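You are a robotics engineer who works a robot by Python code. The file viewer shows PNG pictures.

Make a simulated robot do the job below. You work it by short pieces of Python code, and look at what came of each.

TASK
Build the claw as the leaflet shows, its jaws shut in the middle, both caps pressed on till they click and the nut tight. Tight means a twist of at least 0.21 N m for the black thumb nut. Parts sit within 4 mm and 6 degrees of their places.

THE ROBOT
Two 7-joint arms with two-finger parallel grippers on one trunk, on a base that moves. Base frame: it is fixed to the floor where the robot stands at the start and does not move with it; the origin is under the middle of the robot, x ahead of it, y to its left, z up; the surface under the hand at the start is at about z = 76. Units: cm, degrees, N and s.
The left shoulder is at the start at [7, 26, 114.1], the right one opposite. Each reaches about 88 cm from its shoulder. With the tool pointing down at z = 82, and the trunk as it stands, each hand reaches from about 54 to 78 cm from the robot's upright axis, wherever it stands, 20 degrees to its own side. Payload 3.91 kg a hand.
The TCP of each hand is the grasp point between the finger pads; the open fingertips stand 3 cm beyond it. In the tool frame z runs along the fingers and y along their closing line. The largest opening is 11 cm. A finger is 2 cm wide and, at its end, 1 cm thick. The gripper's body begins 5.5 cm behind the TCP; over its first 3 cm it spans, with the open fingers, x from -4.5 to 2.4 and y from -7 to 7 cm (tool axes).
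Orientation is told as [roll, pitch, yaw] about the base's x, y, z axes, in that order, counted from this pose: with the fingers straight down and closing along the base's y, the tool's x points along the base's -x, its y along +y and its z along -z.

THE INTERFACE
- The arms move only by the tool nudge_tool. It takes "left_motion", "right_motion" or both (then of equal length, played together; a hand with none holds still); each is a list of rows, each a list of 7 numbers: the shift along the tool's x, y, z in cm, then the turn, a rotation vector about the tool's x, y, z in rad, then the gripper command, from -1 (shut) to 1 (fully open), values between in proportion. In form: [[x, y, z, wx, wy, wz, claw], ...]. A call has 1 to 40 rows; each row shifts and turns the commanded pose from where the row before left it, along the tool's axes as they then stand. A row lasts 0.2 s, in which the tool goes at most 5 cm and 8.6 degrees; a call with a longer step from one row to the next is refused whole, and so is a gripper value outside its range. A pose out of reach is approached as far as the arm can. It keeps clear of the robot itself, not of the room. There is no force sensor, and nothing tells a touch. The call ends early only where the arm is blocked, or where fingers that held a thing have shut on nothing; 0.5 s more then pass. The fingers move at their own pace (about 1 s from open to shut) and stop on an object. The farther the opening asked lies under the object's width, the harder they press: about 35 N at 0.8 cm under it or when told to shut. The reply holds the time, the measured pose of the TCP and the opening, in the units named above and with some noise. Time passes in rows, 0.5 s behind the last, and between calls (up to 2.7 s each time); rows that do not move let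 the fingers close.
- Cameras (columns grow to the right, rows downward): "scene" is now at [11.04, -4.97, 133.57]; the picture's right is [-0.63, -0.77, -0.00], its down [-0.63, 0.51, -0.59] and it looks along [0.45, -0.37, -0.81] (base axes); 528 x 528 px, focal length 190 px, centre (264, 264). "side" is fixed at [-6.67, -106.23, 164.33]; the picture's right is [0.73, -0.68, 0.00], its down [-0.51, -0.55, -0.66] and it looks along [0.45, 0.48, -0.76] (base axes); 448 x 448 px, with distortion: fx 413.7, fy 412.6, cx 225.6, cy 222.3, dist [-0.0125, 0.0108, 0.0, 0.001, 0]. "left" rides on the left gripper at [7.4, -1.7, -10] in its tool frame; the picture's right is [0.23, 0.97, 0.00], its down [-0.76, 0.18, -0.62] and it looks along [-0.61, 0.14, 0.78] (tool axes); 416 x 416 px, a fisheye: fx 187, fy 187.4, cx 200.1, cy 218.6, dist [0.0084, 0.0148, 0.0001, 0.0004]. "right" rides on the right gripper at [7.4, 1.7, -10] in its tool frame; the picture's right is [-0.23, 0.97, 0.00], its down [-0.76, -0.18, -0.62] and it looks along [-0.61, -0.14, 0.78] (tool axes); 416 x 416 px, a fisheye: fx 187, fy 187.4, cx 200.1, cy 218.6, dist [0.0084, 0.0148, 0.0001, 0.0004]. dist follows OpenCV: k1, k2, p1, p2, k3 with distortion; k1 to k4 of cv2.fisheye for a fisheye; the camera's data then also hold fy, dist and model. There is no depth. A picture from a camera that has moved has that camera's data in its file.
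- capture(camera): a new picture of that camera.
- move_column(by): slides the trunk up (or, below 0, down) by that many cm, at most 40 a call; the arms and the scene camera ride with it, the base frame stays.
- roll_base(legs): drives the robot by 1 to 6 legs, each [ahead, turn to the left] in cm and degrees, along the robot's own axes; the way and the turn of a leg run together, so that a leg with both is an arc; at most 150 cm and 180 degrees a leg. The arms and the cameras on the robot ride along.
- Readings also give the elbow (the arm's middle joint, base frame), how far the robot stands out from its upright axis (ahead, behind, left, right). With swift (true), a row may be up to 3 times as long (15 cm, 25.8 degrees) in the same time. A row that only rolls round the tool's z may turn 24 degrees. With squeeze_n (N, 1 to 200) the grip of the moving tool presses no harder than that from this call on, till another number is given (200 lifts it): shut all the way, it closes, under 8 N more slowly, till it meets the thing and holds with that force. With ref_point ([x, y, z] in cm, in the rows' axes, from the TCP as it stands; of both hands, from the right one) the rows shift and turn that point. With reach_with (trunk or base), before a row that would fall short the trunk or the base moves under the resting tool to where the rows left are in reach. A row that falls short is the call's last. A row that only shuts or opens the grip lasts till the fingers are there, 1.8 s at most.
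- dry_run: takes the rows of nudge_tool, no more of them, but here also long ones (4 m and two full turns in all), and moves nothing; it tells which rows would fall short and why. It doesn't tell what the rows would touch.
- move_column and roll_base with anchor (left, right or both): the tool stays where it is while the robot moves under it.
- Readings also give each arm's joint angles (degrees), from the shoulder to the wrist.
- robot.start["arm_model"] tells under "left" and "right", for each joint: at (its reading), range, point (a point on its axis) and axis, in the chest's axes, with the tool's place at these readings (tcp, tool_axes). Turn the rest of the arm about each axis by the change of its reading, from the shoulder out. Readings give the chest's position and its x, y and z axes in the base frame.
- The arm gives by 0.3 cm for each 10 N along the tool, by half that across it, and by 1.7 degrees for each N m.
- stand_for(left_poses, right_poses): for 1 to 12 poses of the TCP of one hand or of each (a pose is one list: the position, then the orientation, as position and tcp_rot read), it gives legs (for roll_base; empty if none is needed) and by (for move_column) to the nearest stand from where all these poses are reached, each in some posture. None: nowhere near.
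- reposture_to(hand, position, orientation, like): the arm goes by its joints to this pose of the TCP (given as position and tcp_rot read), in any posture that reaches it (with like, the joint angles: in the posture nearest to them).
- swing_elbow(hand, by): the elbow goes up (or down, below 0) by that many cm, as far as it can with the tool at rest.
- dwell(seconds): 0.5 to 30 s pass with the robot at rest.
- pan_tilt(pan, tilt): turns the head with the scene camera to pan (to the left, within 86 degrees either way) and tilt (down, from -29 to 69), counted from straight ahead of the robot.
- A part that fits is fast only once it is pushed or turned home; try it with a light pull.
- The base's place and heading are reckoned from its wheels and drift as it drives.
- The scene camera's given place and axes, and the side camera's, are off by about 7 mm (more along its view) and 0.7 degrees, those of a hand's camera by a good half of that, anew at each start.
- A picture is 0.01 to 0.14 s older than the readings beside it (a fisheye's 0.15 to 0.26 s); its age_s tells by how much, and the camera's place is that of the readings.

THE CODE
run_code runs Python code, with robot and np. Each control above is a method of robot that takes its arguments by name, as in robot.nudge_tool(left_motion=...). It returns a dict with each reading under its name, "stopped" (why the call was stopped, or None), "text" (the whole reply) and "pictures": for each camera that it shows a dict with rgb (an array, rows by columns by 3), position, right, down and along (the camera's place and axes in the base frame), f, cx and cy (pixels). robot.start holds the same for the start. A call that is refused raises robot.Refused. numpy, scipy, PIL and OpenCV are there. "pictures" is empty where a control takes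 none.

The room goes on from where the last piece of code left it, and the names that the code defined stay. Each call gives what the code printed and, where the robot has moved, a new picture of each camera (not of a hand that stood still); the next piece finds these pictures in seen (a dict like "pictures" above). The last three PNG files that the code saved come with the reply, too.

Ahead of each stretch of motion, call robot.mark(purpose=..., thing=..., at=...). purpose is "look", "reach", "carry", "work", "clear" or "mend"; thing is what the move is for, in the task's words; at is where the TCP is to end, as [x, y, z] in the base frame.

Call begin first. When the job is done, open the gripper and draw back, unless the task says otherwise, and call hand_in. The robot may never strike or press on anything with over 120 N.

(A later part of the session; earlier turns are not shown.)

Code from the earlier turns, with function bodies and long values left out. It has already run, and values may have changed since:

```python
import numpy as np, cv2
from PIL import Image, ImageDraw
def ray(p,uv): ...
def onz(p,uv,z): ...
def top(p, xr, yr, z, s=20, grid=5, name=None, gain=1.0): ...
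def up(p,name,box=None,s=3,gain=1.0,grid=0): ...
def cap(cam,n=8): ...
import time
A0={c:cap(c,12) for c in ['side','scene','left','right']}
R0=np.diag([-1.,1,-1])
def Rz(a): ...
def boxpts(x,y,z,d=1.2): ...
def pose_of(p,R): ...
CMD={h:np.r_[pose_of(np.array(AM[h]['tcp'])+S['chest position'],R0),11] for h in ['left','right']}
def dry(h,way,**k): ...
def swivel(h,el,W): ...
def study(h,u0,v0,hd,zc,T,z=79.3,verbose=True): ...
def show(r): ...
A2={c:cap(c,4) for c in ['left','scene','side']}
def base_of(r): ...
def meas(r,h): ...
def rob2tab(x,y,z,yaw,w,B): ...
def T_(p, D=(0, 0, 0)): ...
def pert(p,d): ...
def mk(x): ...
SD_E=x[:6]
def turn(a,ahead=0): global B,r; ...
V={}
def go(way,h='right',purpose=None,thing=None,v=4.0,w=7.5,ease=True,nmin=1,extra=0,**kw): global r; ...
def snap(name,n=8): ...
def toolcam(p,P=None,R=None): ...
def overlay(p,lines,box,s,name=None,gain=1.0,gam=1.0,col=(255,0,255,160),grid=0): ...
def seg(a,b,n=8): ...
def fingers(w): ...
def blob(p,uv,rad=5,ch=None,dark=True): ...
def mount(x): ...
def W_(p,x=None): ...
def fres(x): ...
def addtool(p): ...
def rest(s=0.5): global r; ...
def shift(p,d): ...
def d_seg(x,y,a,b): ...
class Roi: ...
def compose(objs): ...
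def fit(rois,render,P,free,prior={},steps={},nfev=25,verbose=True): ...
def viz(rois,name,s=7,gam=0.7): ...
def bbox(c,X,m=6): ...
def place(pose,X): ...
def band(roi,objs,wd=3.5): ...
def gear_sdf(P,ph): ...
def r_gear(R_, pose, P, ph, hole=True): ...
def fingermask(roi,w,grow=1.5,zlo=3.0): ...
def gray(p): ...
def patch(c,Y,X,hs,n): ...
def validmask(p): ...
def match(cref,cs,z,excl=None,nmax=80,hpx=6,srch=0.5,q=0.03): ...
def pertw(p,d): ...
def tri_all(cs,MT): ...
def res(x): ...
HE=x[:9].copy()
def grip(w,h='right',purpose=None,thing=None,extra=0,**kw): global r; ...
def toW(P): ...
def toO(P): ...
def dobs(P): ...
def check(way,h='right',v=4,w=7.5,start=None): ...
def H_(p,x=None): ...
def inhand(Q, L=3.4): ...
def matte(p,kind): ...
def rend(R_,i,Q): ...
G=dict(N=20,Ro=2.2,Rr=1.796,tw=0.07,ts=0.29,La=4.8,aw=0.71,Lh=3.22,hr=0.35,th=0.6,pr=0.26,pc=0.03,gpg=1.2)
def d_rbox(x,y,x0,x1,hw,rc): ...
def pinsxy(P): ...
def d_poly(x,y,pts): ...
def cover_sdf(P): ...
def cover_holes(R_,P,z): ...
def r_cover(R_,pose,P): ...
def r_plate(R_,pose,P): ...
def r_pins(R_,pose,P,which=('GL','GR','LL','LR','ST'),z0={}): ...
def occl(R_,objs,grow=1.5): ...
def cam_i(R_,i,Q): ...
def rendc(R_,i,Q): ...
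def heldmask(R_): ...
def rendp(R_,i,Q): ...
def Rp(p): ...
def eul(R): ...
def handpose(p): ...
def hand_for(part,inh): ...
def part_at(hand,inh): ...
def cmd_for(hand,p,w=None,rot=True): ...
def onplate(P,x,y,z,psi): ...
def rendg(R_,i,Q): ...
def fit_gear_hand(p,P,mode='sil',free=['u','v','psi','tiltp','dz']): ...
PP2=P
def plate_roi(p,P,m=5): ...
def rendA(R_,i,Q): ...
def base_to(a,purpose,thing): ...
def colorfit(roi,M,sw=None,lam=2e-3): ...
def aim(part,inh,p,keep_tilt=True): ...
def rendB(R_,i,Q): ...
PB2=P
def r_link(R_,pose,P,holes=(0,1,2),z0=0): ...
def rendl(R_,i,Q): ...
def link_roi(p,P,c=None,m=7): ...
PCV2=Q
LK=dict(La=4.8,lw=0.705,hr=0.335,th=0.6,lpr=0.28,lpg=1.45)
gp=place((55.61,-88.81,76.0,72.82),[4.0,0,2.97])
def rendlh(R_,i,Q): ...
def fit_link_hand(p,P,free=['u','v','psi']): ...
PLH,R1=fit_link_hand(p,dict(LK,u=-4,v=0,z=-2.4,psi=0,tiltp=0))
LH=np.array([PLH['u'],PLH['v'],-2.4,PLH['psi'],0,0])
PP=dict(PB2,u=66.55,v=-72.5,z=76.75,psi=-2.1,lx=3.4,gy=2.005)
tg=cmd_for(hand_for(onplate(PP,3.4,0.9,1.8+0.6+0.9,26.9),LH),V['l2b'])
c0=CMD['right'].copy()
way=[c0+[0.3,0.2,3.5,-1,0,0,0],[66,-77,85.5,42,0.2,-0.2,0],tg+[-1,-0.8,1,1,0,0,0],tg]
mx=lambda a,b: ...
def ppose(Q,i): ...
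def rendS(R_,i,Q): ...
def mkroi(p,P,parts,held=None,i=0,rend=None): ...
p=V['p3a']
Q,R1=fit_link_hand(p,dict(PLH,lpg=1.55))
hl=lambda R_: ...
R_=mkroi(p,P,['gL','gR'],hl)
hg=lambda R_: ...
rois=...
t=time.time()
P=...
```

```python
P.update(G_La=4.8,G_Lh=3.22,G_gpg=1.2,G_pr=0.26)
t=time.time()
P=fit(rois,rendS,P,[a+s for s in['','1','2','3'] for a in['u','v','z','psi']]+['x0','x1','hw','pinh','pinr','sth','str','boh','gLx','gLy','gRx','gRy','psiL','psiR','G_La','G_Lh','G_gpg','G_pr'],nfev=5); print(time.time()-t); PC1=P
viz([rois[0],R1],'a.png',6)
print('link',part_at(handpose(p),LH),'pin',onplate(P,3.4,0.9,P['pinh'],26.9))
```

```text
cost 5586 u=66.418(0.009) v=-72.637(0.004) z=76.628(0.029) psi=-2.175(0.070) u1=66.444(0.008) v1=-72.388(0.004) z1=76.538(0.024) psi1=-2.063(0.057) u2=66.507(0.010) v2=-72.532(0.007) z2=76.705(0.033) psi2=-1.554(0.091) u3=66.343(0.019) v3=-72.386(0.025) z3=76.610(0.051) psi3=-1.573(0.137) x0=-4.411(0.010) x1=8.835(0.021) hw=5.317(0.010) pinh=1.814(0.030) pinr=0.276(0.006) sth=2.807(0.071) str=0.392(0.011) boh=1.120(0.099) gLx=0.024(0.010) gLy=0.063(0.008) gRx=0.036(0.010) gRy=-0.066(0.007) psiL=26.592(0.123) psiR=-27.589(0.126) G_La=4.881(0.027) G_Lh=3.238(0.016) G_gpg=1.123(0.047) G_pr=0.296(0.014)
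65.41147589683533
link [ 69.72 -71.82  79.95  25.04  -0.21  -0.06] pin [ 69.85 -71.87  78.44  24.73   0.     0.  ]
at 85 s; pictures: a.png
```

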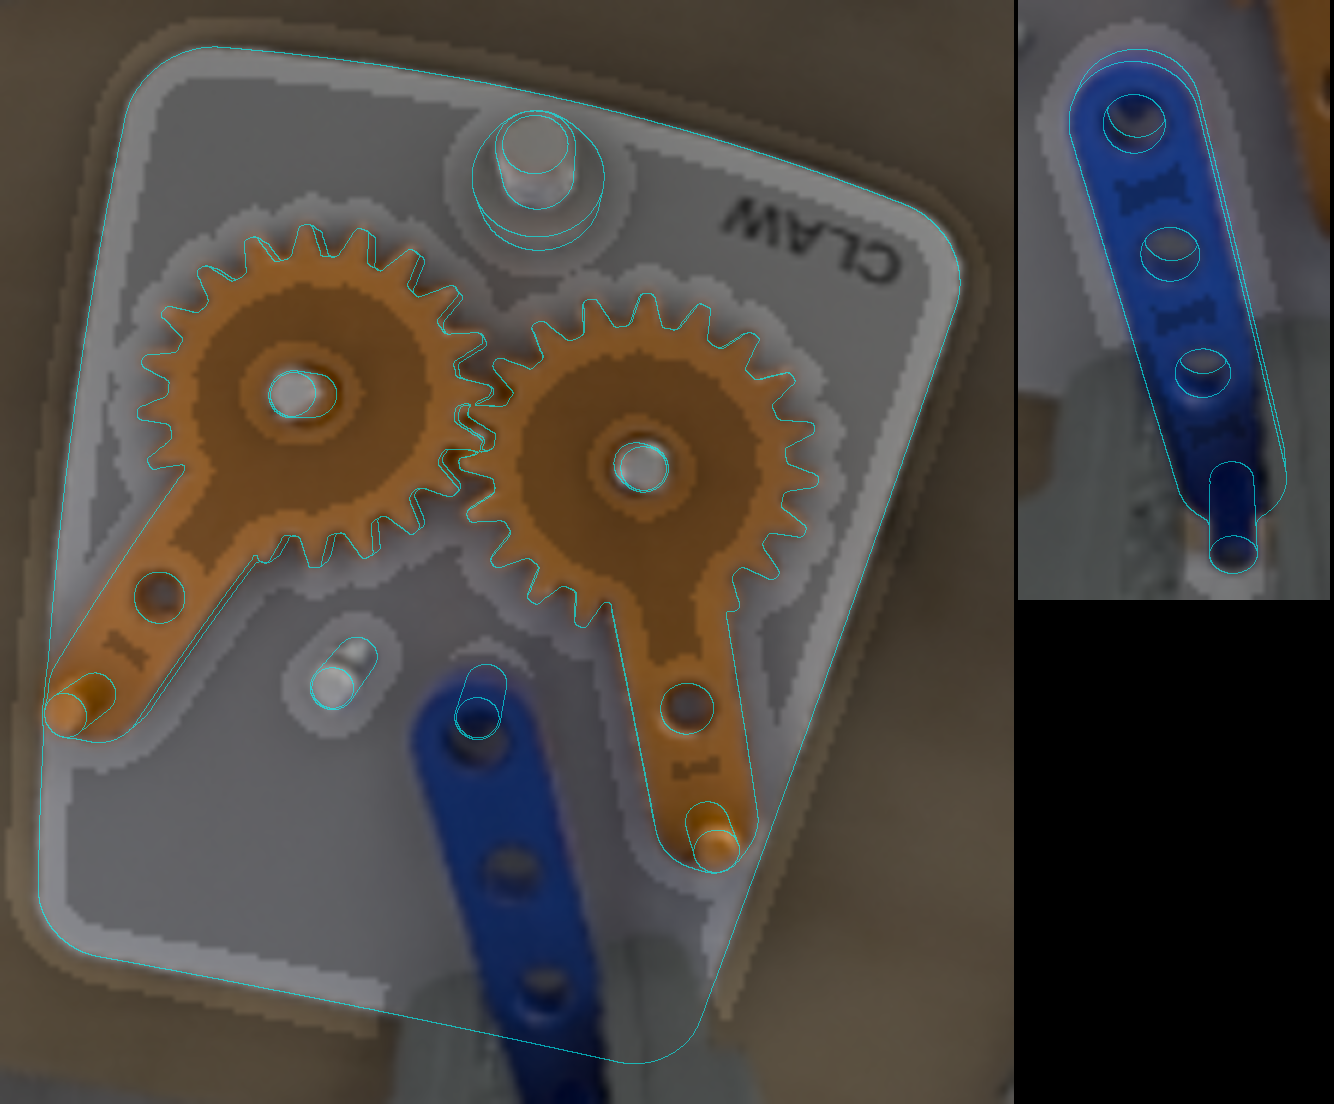

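```python
P=dict(PC1,G_La=4.8,G_Lh=3.2,G_Ro=2.17,G_Rr=1.77,G_aw=0.7,G_hr=0.34,G_tw=0.07)
for s in ['','1','2','3']: P['z'+s]+=0.15
for k in ['x0','x1','hw']: P[k]*=0.989
P=fit(rois,rendS,P,[a+s for s in['','1','2','3'] for a in['u','v','z','psi']]+['x0','x1','hw','gy','lx','ly','sx','pinh','pinr','sth','gLx','gLy','gRx','gRy','psiL','psiR','G_Ro','G_Rr','G_aw','G_hr','G_gpg','G_pr'],prior={'gy':(2.007,0.015),'lx':(3.4,0.02),'ly':(0.9,0.012),'sx':(3.1,0.025)},nfev=6); PC2=P
print('link',part_at(handpose(p),LH),'pin',onplate(P,P['lx'],P['ly'],P['pinh'],26.9))
```

```text
cost 5602 u=66.419(0.010) v=-72.630(0.005) z=76.743(0.037) psi=-2.179(0.071) u1=66.427(0.011) v1=-72.380(0.005) z1=76.633(0.031) psi1=-2.066(0.057) u2=66.490(0.012) v2=-72.512(0.009) z2=76.827(0.042) psi2=-1.553(0.091) u3=66.282(0.025) v3=-72.443(0.028) z3=76.758(0.060) psi3=-1.581(0.137) x0=-4.381(0.014) x1=8.767(0.025) hw=5.277(0.013) gy=2.007(0.009) lx=3.386(0.013) ly=0.897(0.008) sx=3.090(0.014) pinh=1.774(0.031) pinr=0.275(0.006) sth=2.781(0.071) gLx=0.022(0.012) gLy=0.049(0.008) gRx=0.035(0.012) gRy=-0.051(0.008) psiL=26.592(0.124) psiR=-27.605(0.129) G_Ro=2.181(0.009) G_Rr=1.779(0.009) G_aw=0.711(0.010) G_hr=0.351(0.010) G_gpg=1.167(0.036) G_pr=0.291(0.013)
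link [ 69.72 -71.82  79.95  25.04  -0.21  -0.06] pin [ 69.84 -71.86  78.52  24.72   0.     0.  ]
at 85 s; pictures: none, as the robot has not moved
```

```python
t1=aim(onplate(PC2,3.38,0.9,1.78+0.6+0.2,26.9),LH,V['p3a']); print(t1-CMD['right'])
go([t1,t1+[0,0,-0.85,0,0,0,0]],purpose='carry',thing='blue link',extra=2,v=0.5)
p=snap('p3b',4); up(p,'a.png',(140,110,250,230),10,gain=1.7)
Q,R1=fit_link_hand(p,dict(PLH,lpg=1.55))
R_=mkroi(p,PC2,['gL','gR'],hl); P=fit([R_],rendS,PC2,['u','v','z','psi'])
print('link',part_at(handpose(p),LH),'pin',onplate(P,P['lx'],P['ly'],P['pinh'],26.9))
```

```text
[ 0.12 -0.06 -0.63 -0.31  0.    0.    0.  ]
7 rows; stopped None t 86.3 cmd [ 73.49 -70.37  80.94  24.44   0.2   -0.05   0.  ] err [ 0.2   0.27  0.1   0.46 -0.6  -0.15] w 1.32 q [78.1, 35.9, -111.3, 51.9, -61.8, 9.0, 92.8] zc 125.93
p3b cam-derived err [0.046, 0.207, 0.239, 0.313, -0.583, -0.068]
cost 206 u=-3.889(0.015) v=-0.049(0.014) psi=0.549(0.387)
cost 2445 u=66.487(0.004) v=-72.542(0.003) z=76.779(0.008) psi=-2.160(0.055)
link [ 69.88 -71.86  78.8   24.56  -0.38  -0.12] pin [ 69.9  -71.77  78.55  24.74   0.     0.  ]
at 86 s; pictures: scene, right, side, a.png
```

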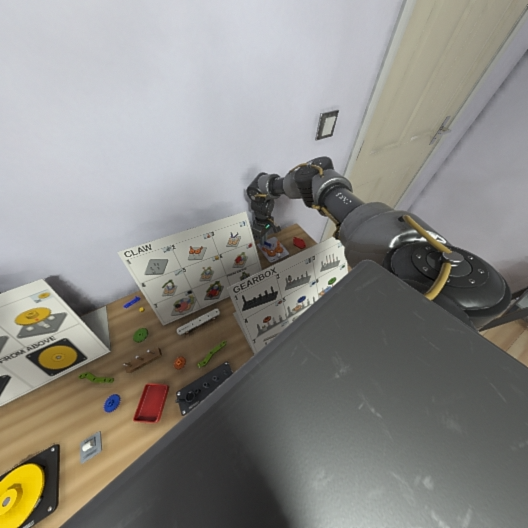

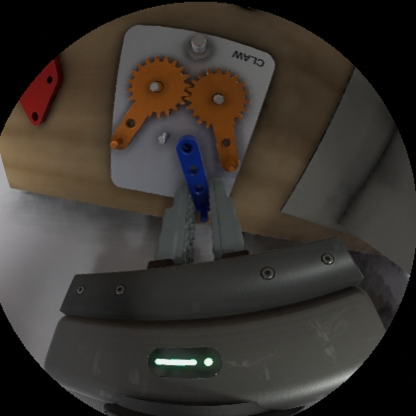

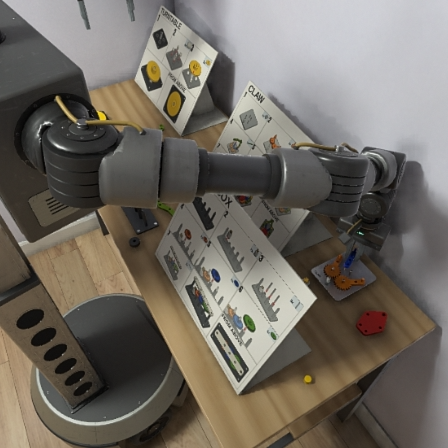

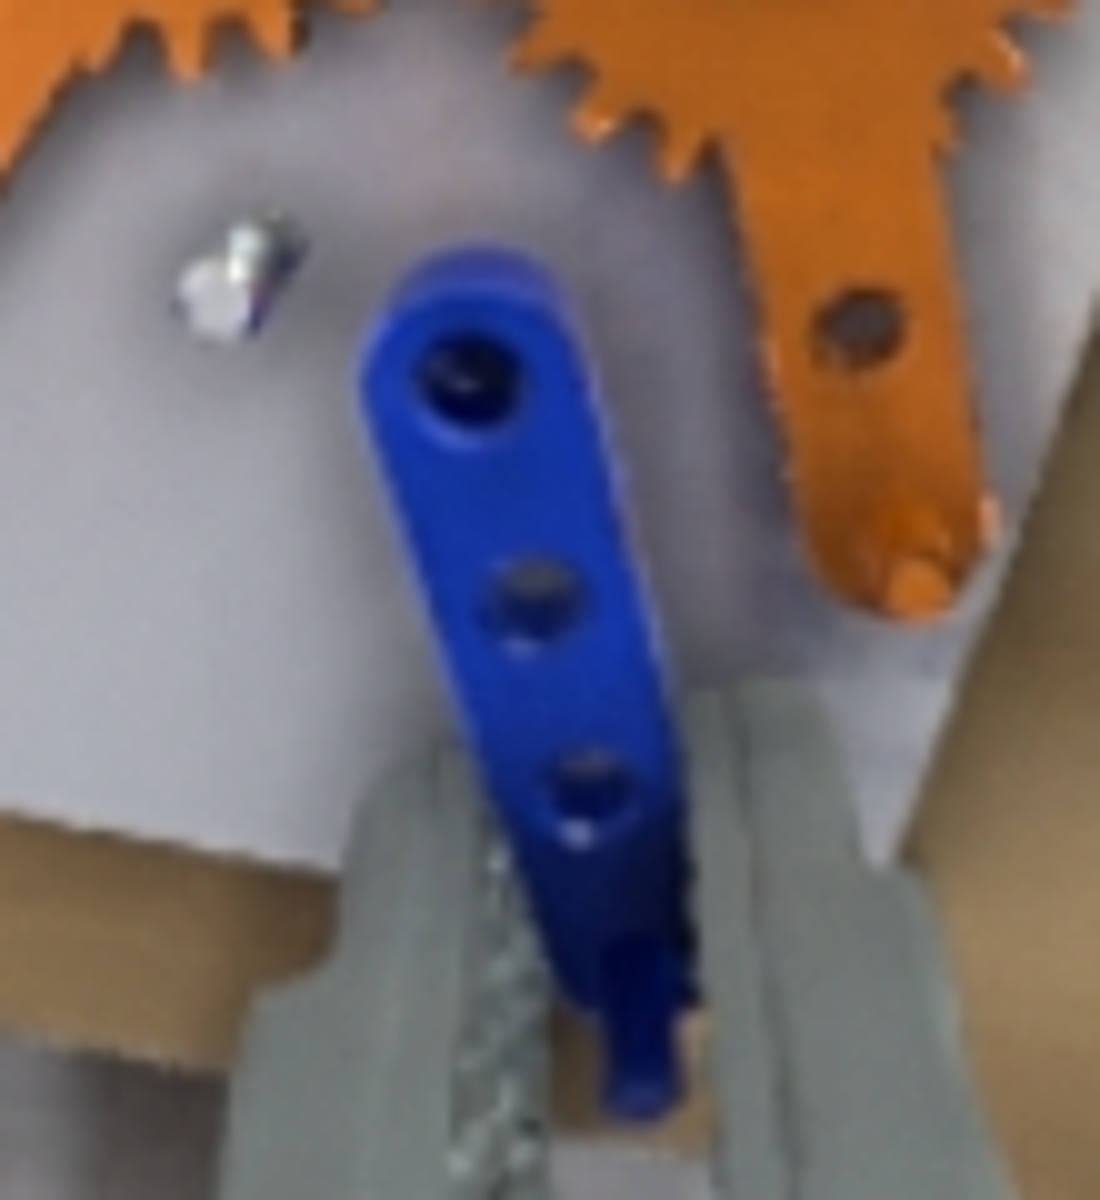

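```python
def linkpose(Q,L=4.0):
    R=Rp([0,0,0,Q['psi'],Q['tiltp'],0]); c=np.array([Q['u']+L,Q['v'],Q['z']-0.3])+R@[-L,0,0.3]
    return np.r_[c,Q['psi'],Q['tiltp'],0]
def rendlh(R_,i,Q): R_.setcam(H_(R_.p)); return r_link(R_,linkpose(Q),Q)
Qa,R1=fit_link_hand(V['p3a'],dict(PLH,lpg=1.55),['u','v','psi','tiltp']); print(linkpose(Qa))
Qb,R2=fit_link_hand(p,dict(Qa,tiltp=-5),['u','v','psi','tiltp']); print(linkpose(Qb))
Qc,R2=fit_link_hand(p,Qb,['u','v','psi','tiltp','z']); print(linkpose(Qc))
for Q in(Qb,Qc):
    lp=part_at(handpose(p),linkpose(Q)); print('top',lp,'bottom',lp[:3]+Rp(lp)@[0,0,-0.6])
viz([R1,R2],'a.png',10)
# did the plate move against the cover?
def locate_cover(p,P=None):
    Q=dict(PCV2 if P is None else P); Q.update(d00=0,d01=0,d02=0)
    R_=Roi(p,bbox(W_(p),[[x,y,76.3] for x in(61,65.5,70) for y in(-82.5,-89.5)],3)); R_.w=band(R_,rendc(R_,0,Q),5)*fingermask(R_,p['w'],2)*(np.hypot(R_.uv[...,0]-200,R_.uv[...,1]-218)<211)
    return fit([R_],rendc,Q,['d00','d01','d02'],prior={'d02':(0,0.08)})
_=locate_cover(V['p3a']); _=locate_cover(p)
```

```text
cost 140 u=-4.036(0.024) v=0.006(0.012) psi=-0.093(0.336) tiltp=-0.590(1.282)
[-4.03  0.01 -2.36 -0.09 -0.59  0.  ]
cost 182 u=-3.969(0.028) v=-0.006(0.018) psi=-0.103(0.397) tiltp=-4.192(1.245)
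[-3.94  0.   -2.11 -0.1  -4.19  0.  ]
cost 180 u=-4.010(0.047) v=0.001(0.020) psi=-0.279(0.407) tiltp=-4.667(1.307) z=-2.317(0.068)
[-3.97  0.02 -1.99 -0.28 -4.67  0.  ]
top [ 69.95 -71.82  79.09  24.64  -4.57  -0.12] bottom [ 69.91 -71.84  78.5 ]
top [ 69.91 -71.82  79.21  24.46  -5.05  -0.12] bottom [ 69.86 -71.84  78.61]
cost 192 d00=0.131(0.020) d01=0.091(0.057) d02=-0.006(0.065)
cost 194 d00=0.036(0.019) d01=0.038(0.058) d02=-0.019(0.062)
at 86 s; pictures: a.png
```

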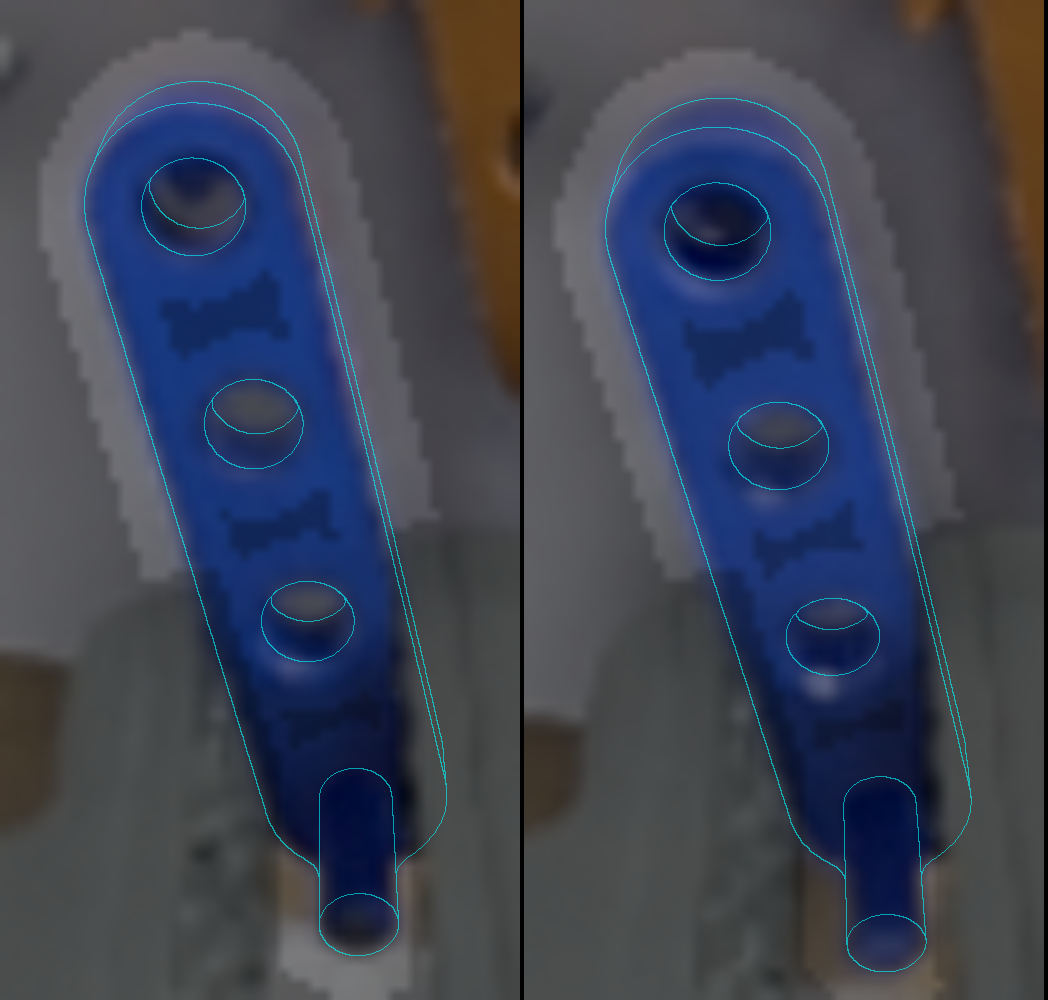

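```python
def link_state(name,P,side=1,parts=['gL','gR'],Q=None,show=True):
    global Qh
    p=snap(name,4); Qh,R1=fit_link_hand(p,Q or Qh,['u','v','psi','tiltp']); lh=linkpose(Qh)
    R_=mkroi(p,P,parts,lambda R_:r_link(R_,lh,LK)); P=fit([R_],rendS,P,['u','v','z','psi'])
    lp=part_at(handpose(p),lh); bt=lp[:3]+Rp(lp)@[0,0,-0.6]; pin=onplate(P,P['lx'],side*P['ly'],P['pinh'],0)
    print('inhand',lh,'bottom - pin top',np.round(bt-pin[:3],3).tolist(),'angle',lp[3]-P['psi'],'tilt',lp[4:])
    if show: up(p,'a.png',(140,110,250,230),9,gain=1.7)
    return P,lh
Qh=Qb; c0=CMD['right'].copy()
go([c0+[0,0.02,0.25,0,0,0,0],c0+[0.0,0.1,0.25,0,0,0,0]],purpose='mend',thing='blue link',extra=2,v=0.15,ease=False)
P,lh=link_state('p3c',P)
```

```text
5 rows; stopped None t 87.4 cmd [ 73.49 -70.27  81.19  24.44   0.2   -0.05   0.  ] err [ 0.2   0.2  -0.16  0.36 -0.4  -0.15] w 1.32 q [78.1, 36.2, -111.1, 52.7, -61.8, 8.4, 93.1] zc 125.91
p3c cam-derived err [0.023, 0.077, -0.058, 0.467, -0.427, -0.192]
cost 170 u=-3.964(0.030) v=-0.009(0.019) psi=-0.146(0.415) tiltp=-4.642(1.308)
cost 2287 u=66.470(0.004) v=-72.616(0.003) z=76.773(0.008) psi=-2.051(0.057)
inhand [-3.93  0.   -2.08 -0.15 -4.64  0.  ] bottom - pin top [0.018, -0.04, -0.077] angle 26.78861999207584 tilt [-4.87 -0.24]
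at 87 s; pictures: scene, side, a.png
```

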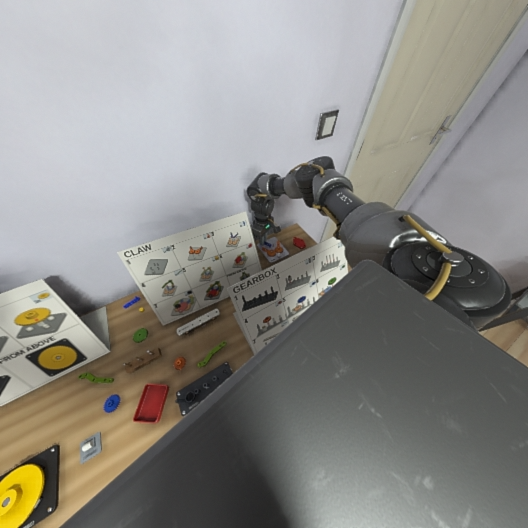

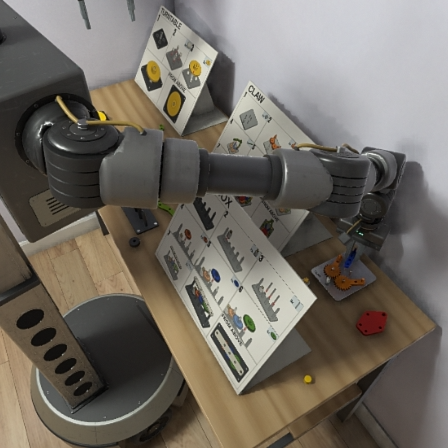

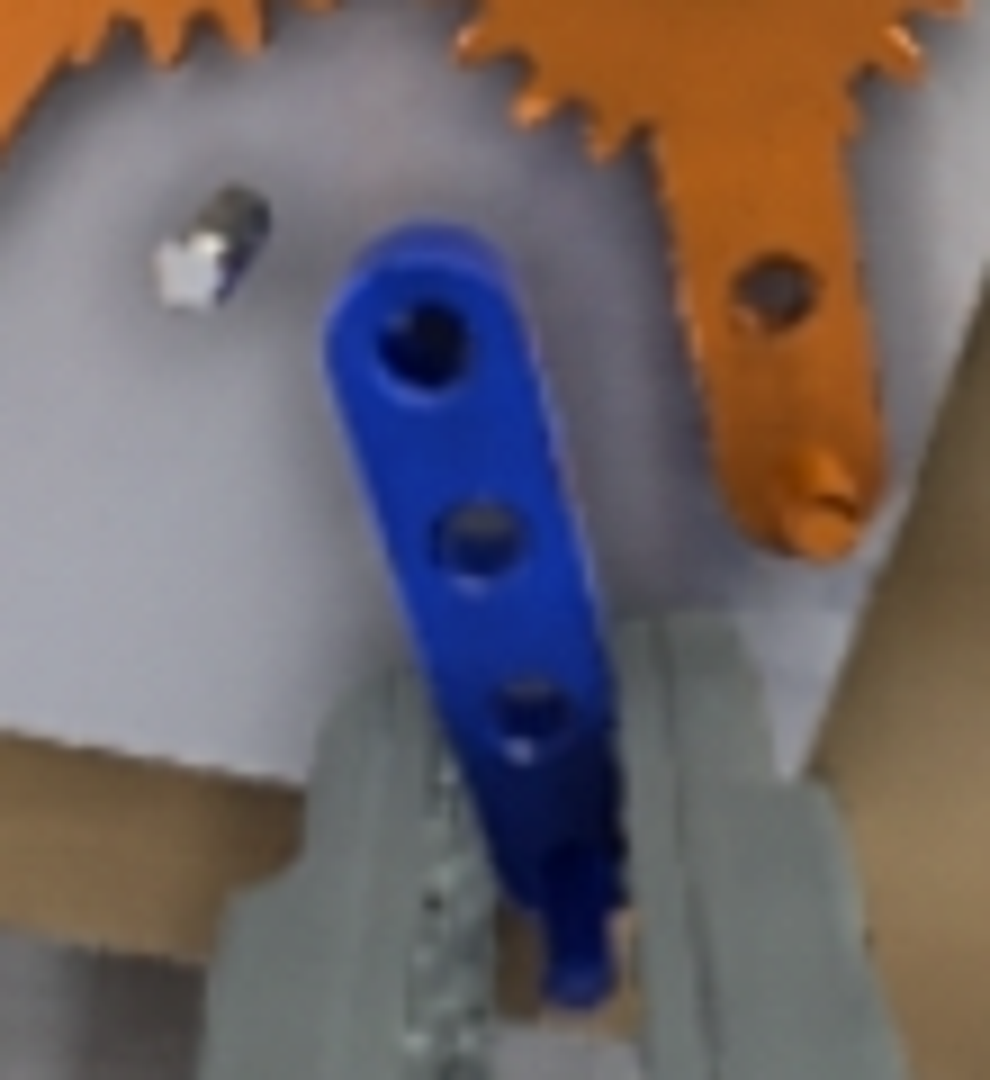

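```python
c0=CMD['right'].copy()
go([c0+[-0.02,0.05,0,0,0,0,0],c0+[-0.02,0.06,-0.35,0,0,0,0]],purpose='mend',thing='blue link',extra=2,v=0.15,ease=False)
P,lh=link_state('p3d',P)
```

```text
5 rows; stopped None t 88.5 cmd [ 73.47 -70.21  80.84  24.44   0.2   -0.05   0.  ] err [ 0.17  0.12 -0.19  0.36 -0.4  -0.05] w 1.32 q [77.6, 35.7, -111.2, 51.6, -61.5, 8.8, 92.8] zc 125.91
p3d cam-derived err [0.118, 0.115, -0.158, 0.39, -0.549, -0.036]
cost 172 u=-3.967(0.033) v=-0.012(0.021) psi=-0.210(0.436) tiltp=-5.176(1.401)
cost 2346 u=66.511(0.004) v=-72.549(0.003) z=76.713(0.008) psi=-2.093(0.054)
inhand [-3.92  0.   -2.04 -0.21 -5.18  0.  ] bottom - pin top [0.039, 0.003, -0.421] angle 26.70188617937398 tilt [-5.52 -0.09]
at 89 s; pictures: scene, right, side, a.png
```

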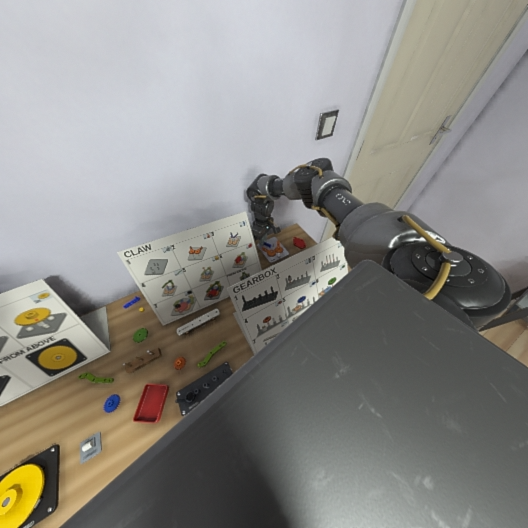

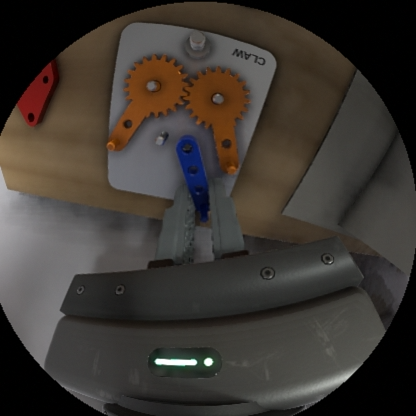

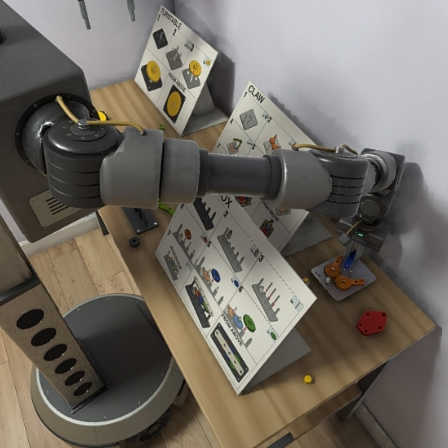

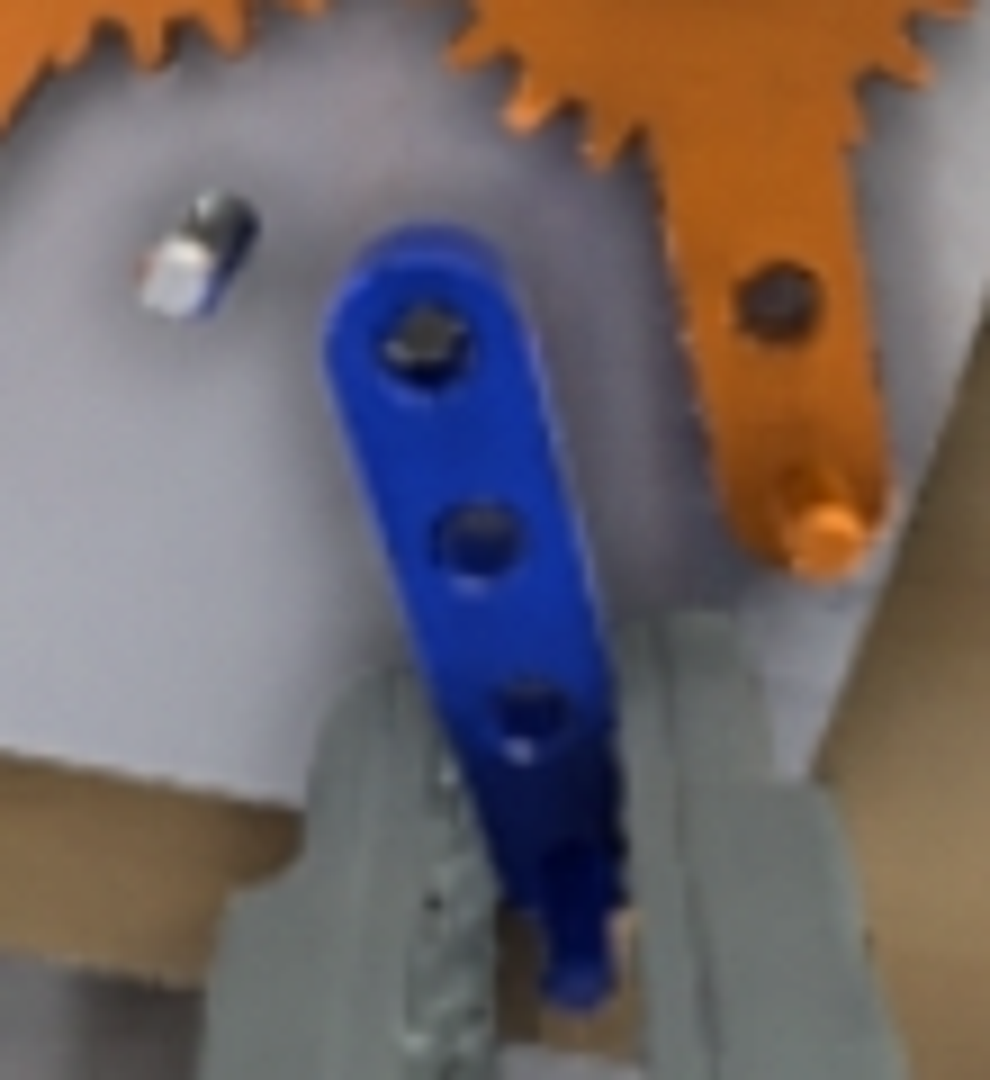

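```python
p=V['p3d']; lp=part_at(handpose(p),lh); goal=lp+[-0.05,-0.01,-1.15,0.1,4.0,0]
t1=cmd_for(hand_for(goal,lh),p); print(t1-CMD['right'])
go([t1],purpose='carry',thing='blue link',v=0.5,w=2)
grip(1.75,purpose='clear',thing='blue link',extra=1)
p=snap('p3e',4)
P=dict(P,lLx=0,lLy=0,lLz=0.6,psilL=26.8,L_lpg=1.55)
R_=mkroi(p,P,['gL','gR','lL']); P=fit([R_],rendS,P,['u','v','z','psi']); P=fit([R_],rendS,P,['u','v','z','psi','psiL','psiR','lLx','lLy','lLz','psilL','L_lpg']); viz([R_],'a.png',6); PD1=P
```

```text
[-0.19 -0.07 -0.88  0.1   4.   -0.02  0.  ]
4 rows; stopped None t 89.8 cmd [ 73.28 -70.28  79.96  24.54   4.2   -0.07   0.  ] err [ 0.15  0.09 -0.14  0.46 -0.5  -0.13] w 1.32 q [76.2, 39.4, -109.0, 57.4, -57.0, 4.9, 94.0] zc 125.92
grip 1.69 None 90.6 [ 0.13  0.09 -0.17  0.46 -0.5  -0.13]
p3e cam-derived err [0.072, 0.089, -0.115, 0.502, -0.483, -0.144]
cost 2941 u=66.466(0.003) v=-72.588(0.003) z=76.688(0.006) psi=-2.135(0.045)
cost 2887 u=66.465(0.003) v=-72.587(0.003) z=76.685(0.006) psi=-2.124(0.058) psiL=26.653(0.161) psiR=-27.686(0.132) lLx=0.031(0.048) lLy=-0.006(0.016) lLz=0.680(0.096) psilL=27.387(0.392) L_lpg=1.509(0.098)
at 91 s; pictures: scene, right, side, a.png
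```

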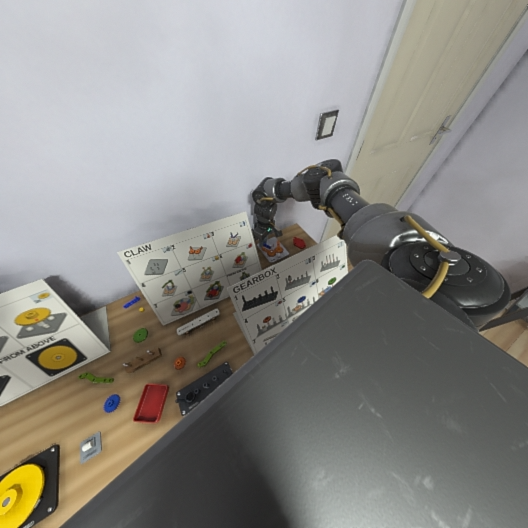

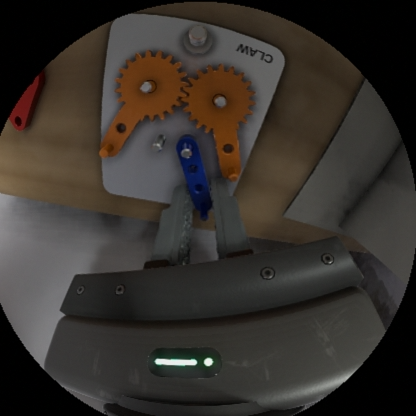

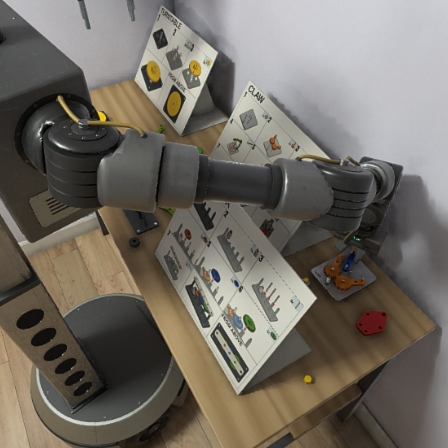

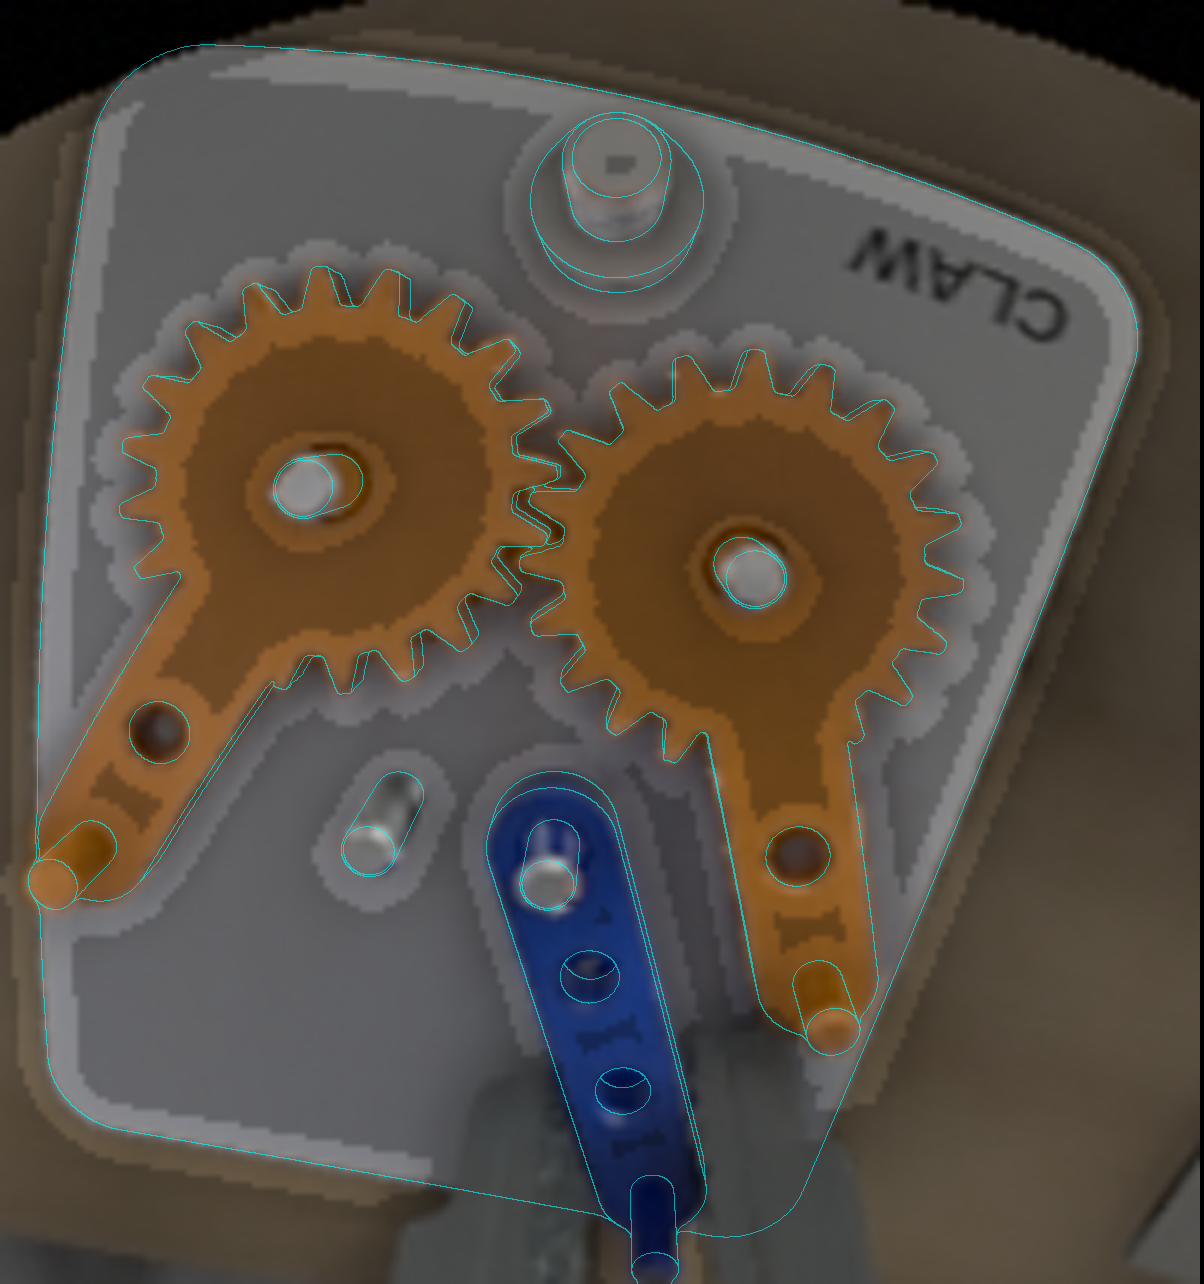

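```python
c=toolcam(V['g1a'],*mount(HE))
for px in [(75,275),(338,236),(200,264)]: print(px,onz(c,px,-5.5))
for px in [(60,310),(362,277),(360,288),(60,318)]:
    d=ray(c,px); print(px,c['position']+d*(2.4-c['position'][0])/d[0])
def boxlines(x,y,z):
    L_=[]
    for a in x:
        for b in y: L_.append(seg([a,b,z[0]],[a,b,z[1]]))
        for b in z: L_.append(seg([a,y[0],b],[a,y[1],b]))
    for a in y:
        for b in z: L_.append(seg([x[0],a,b],[x[1],a,b]))
    return L_
def handlines(h,w): 
    cy=1.7 if h=='right' else -1.7
    return boxlines((-4.5,2.4),(-5.8,5.8),(-11,-5.5))+boxlines((6.2,10),(cy-1.6,cy+1.6),(-13,-9.2))+fingers(w)
ims=[]
cs_=pert(T_(A0['side']),SD_E); tp=np.array([49.82,-39.2,100.2]); R=Rz(11.5)@R0
ims.append(overlay(cs_,[l@R.T+tp for l in handlines('right',11)],(150,60,250,195),7,gam=0.6))
cs_=pert(T_(A2['side']),SD_E); tp=np.array([10,-33,0])+Rz(2.28)@(np.array([13.84,-79.29,121.28])-[10,-33,0])+[1.39,1.05,0]; R=Rz(-75.4+2.28)@R0
ims.append(overlay(cs_,[l@R.T+tp for l in handlines('left',11)],(30,160,200,349),5,gam=0.6))
Image.fromarray(np.hstack([np.array(i) for i in ims])).save('a.png')
sdn=cap('side',4); up(sdn,'b.png',(290,130,420,310),7,gain=1.6)
```

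```text
(75, 275) [ 2.15 -5.58 -5.5 ]
(338, 236) [ 2.17  5.65 -5.5 ]
(200, 264) [ 2.15  0.44 -5.5 ]
(60, 310) [ 2.4  -5.2  -7.48]
(362, 277) [ 2.4   5.42 -7.45]
(360, 288) [ 2.4   5.16 -7.76]
(60, 318) [ 2.4  -5.   -7.82]
at 91 s; pictures: a.png, b.png
```

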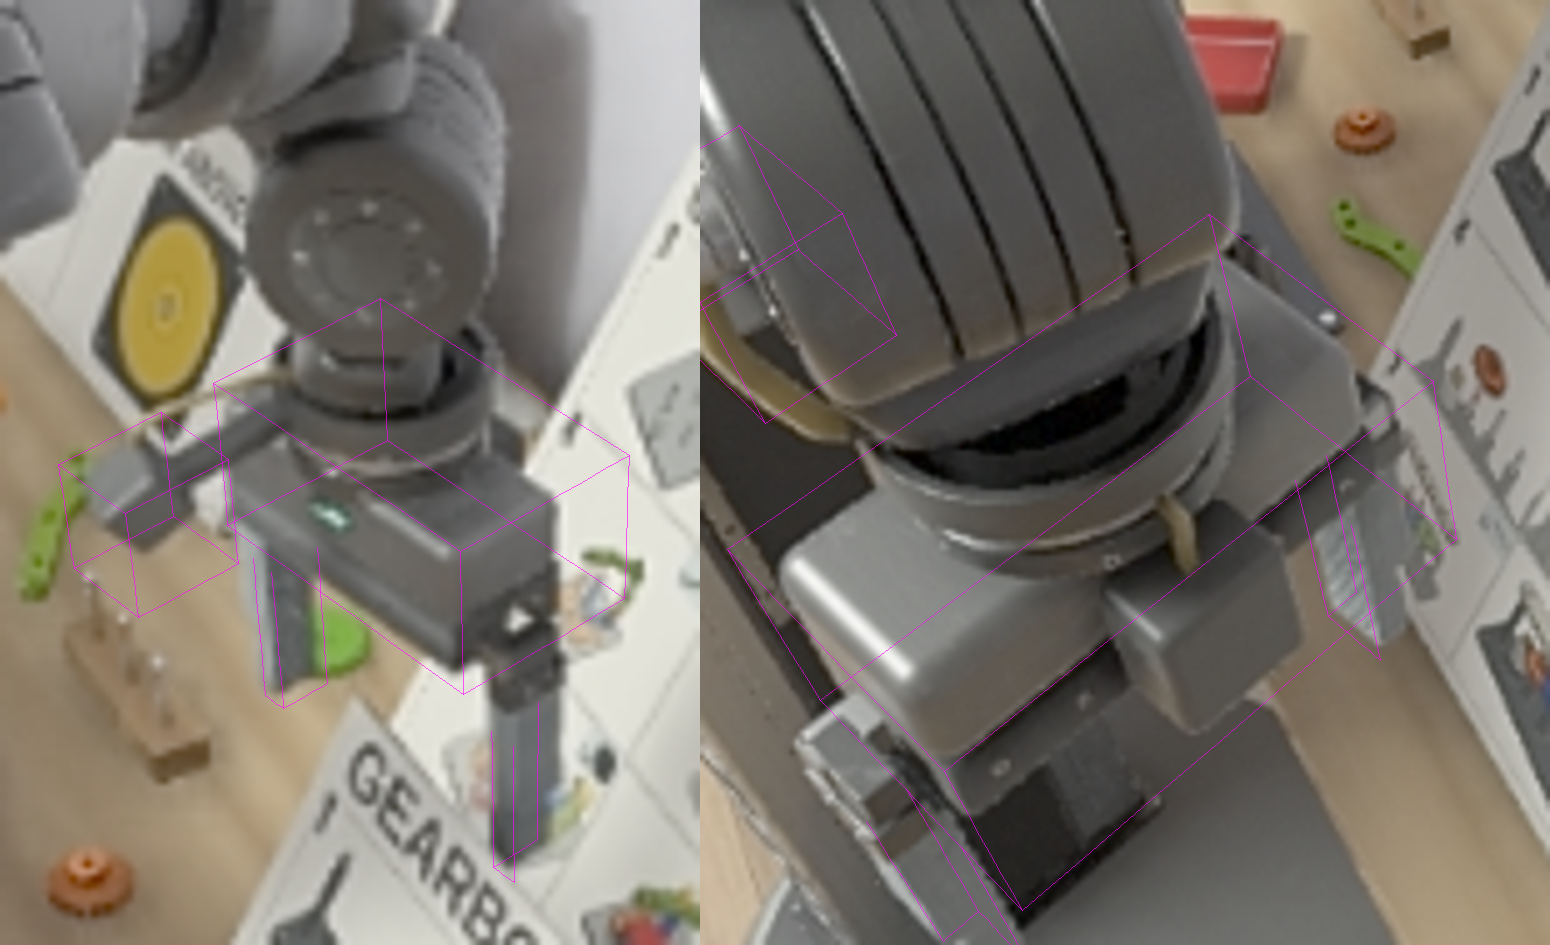

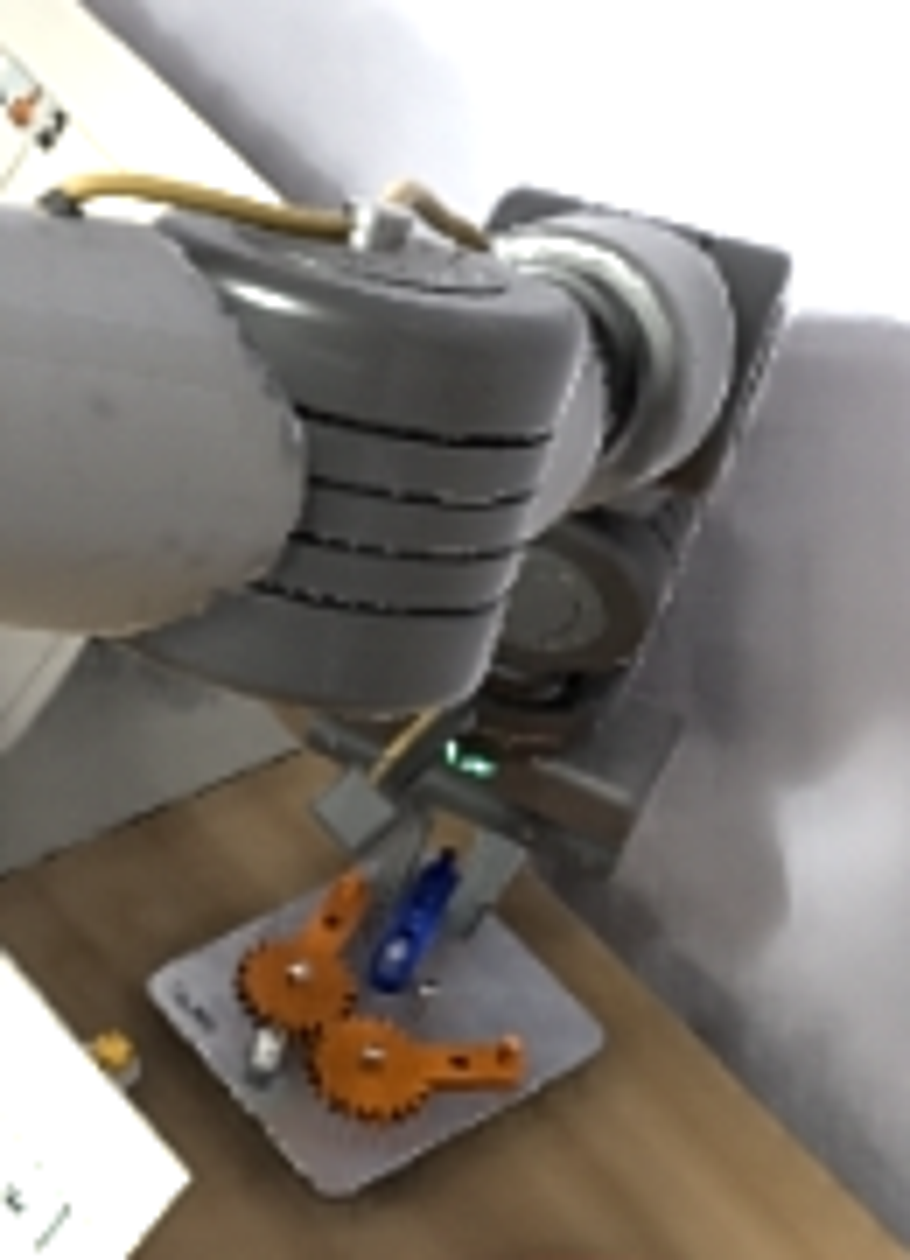

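```python
def handpts(h,w=3):
    cy=1.7 if h=='right' else -1.7
    return np.r_[boxpts((-2.4,2.4),(-5.8,5.8),(-11,-5.5),0.8),boxpts((-4.5,-2.4),(-3,3),(-11,-5.5),0.8),boxpts((6.2,9.8),(cy-1.4,cy+1.6),(-13,-9.2),0.8),boxpts((2.4,6.2),(cy-1.5,cy+.7),(-14,-11)),boxpts((-1,1),(w/2,w/2+1.7),(-5.5,3)),boxpts((-1,1),(-w/2-1.7,-w/2),(-5.5,3))]
HP={h:handpts(h) for h in ['left','right']}
c0=CMD['right'].copy()
way=[c0+[0,0,2.6,0,0,0,0],[70.5,-72,86.5,42,2,0,2.2],[64,-73,99,130,0.3,0,3.2],[60.6,-71.3,108.7,228,0.3,0,3.4]]
if check(way,w=8.3):
    go(way,purpose='clear',thing='blue link',w=8.3)
    base_to(54,'reach','second blue link')
    p=snap('l1a',4); up(p,'a.png',None,3); top(W_(p),(54,84),(-24,6),76.3,32,2,'b.png')
```

```text
arm (np.float64(3.4), 'wall', [73.0, -70.0, 81.0]) hand (np.float64(2.7), 'wall', [73.0, -70.0, 81.0]) q [ 130.   55. -132.  109.  -76.   18.  -83.] (26, 'every row is in reach')
27 rows; stopped None t 96.4 cmd [ 60.6 -71.3 108.7 228.    0.3   0.    3.4] err [ 0.29  0.19 -0.13  0.6   0.4  -0.1 ] w 3.41 q [128.9, 55.1, -130.8, 108.5, -76.9, 17.8, -83.5] zc 126.01
stopped None t 99.3
left [ -2.9   19.78 118.21 137.6    0.2   -0.1 ] w 11.0 q [144.7, 47.1, -129.3, 123.4, -74.8, 30.9, -127.1] el [-26.  12. 147.]
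right [ 69.32 -12.52 108.48 -76.5    0.9   -0.1 ] w 3.41 q [128.7, 55.1, -130.6, 108.4, -77.1, 17.9, -83.4] el [ 70. -36. 140.]
base [  8.81 -33.59] 62.9 chest z 126.01
cmd [ 69.08 -12.21 108.7  283.5    0.3    0.     3.4 ]
l1a cam-derived err [0.28, -0.038, -0.207, -0.013, 0.458, -0.23]
at 100 s; pictures: scene, right, left, side, a.png, b.png
```

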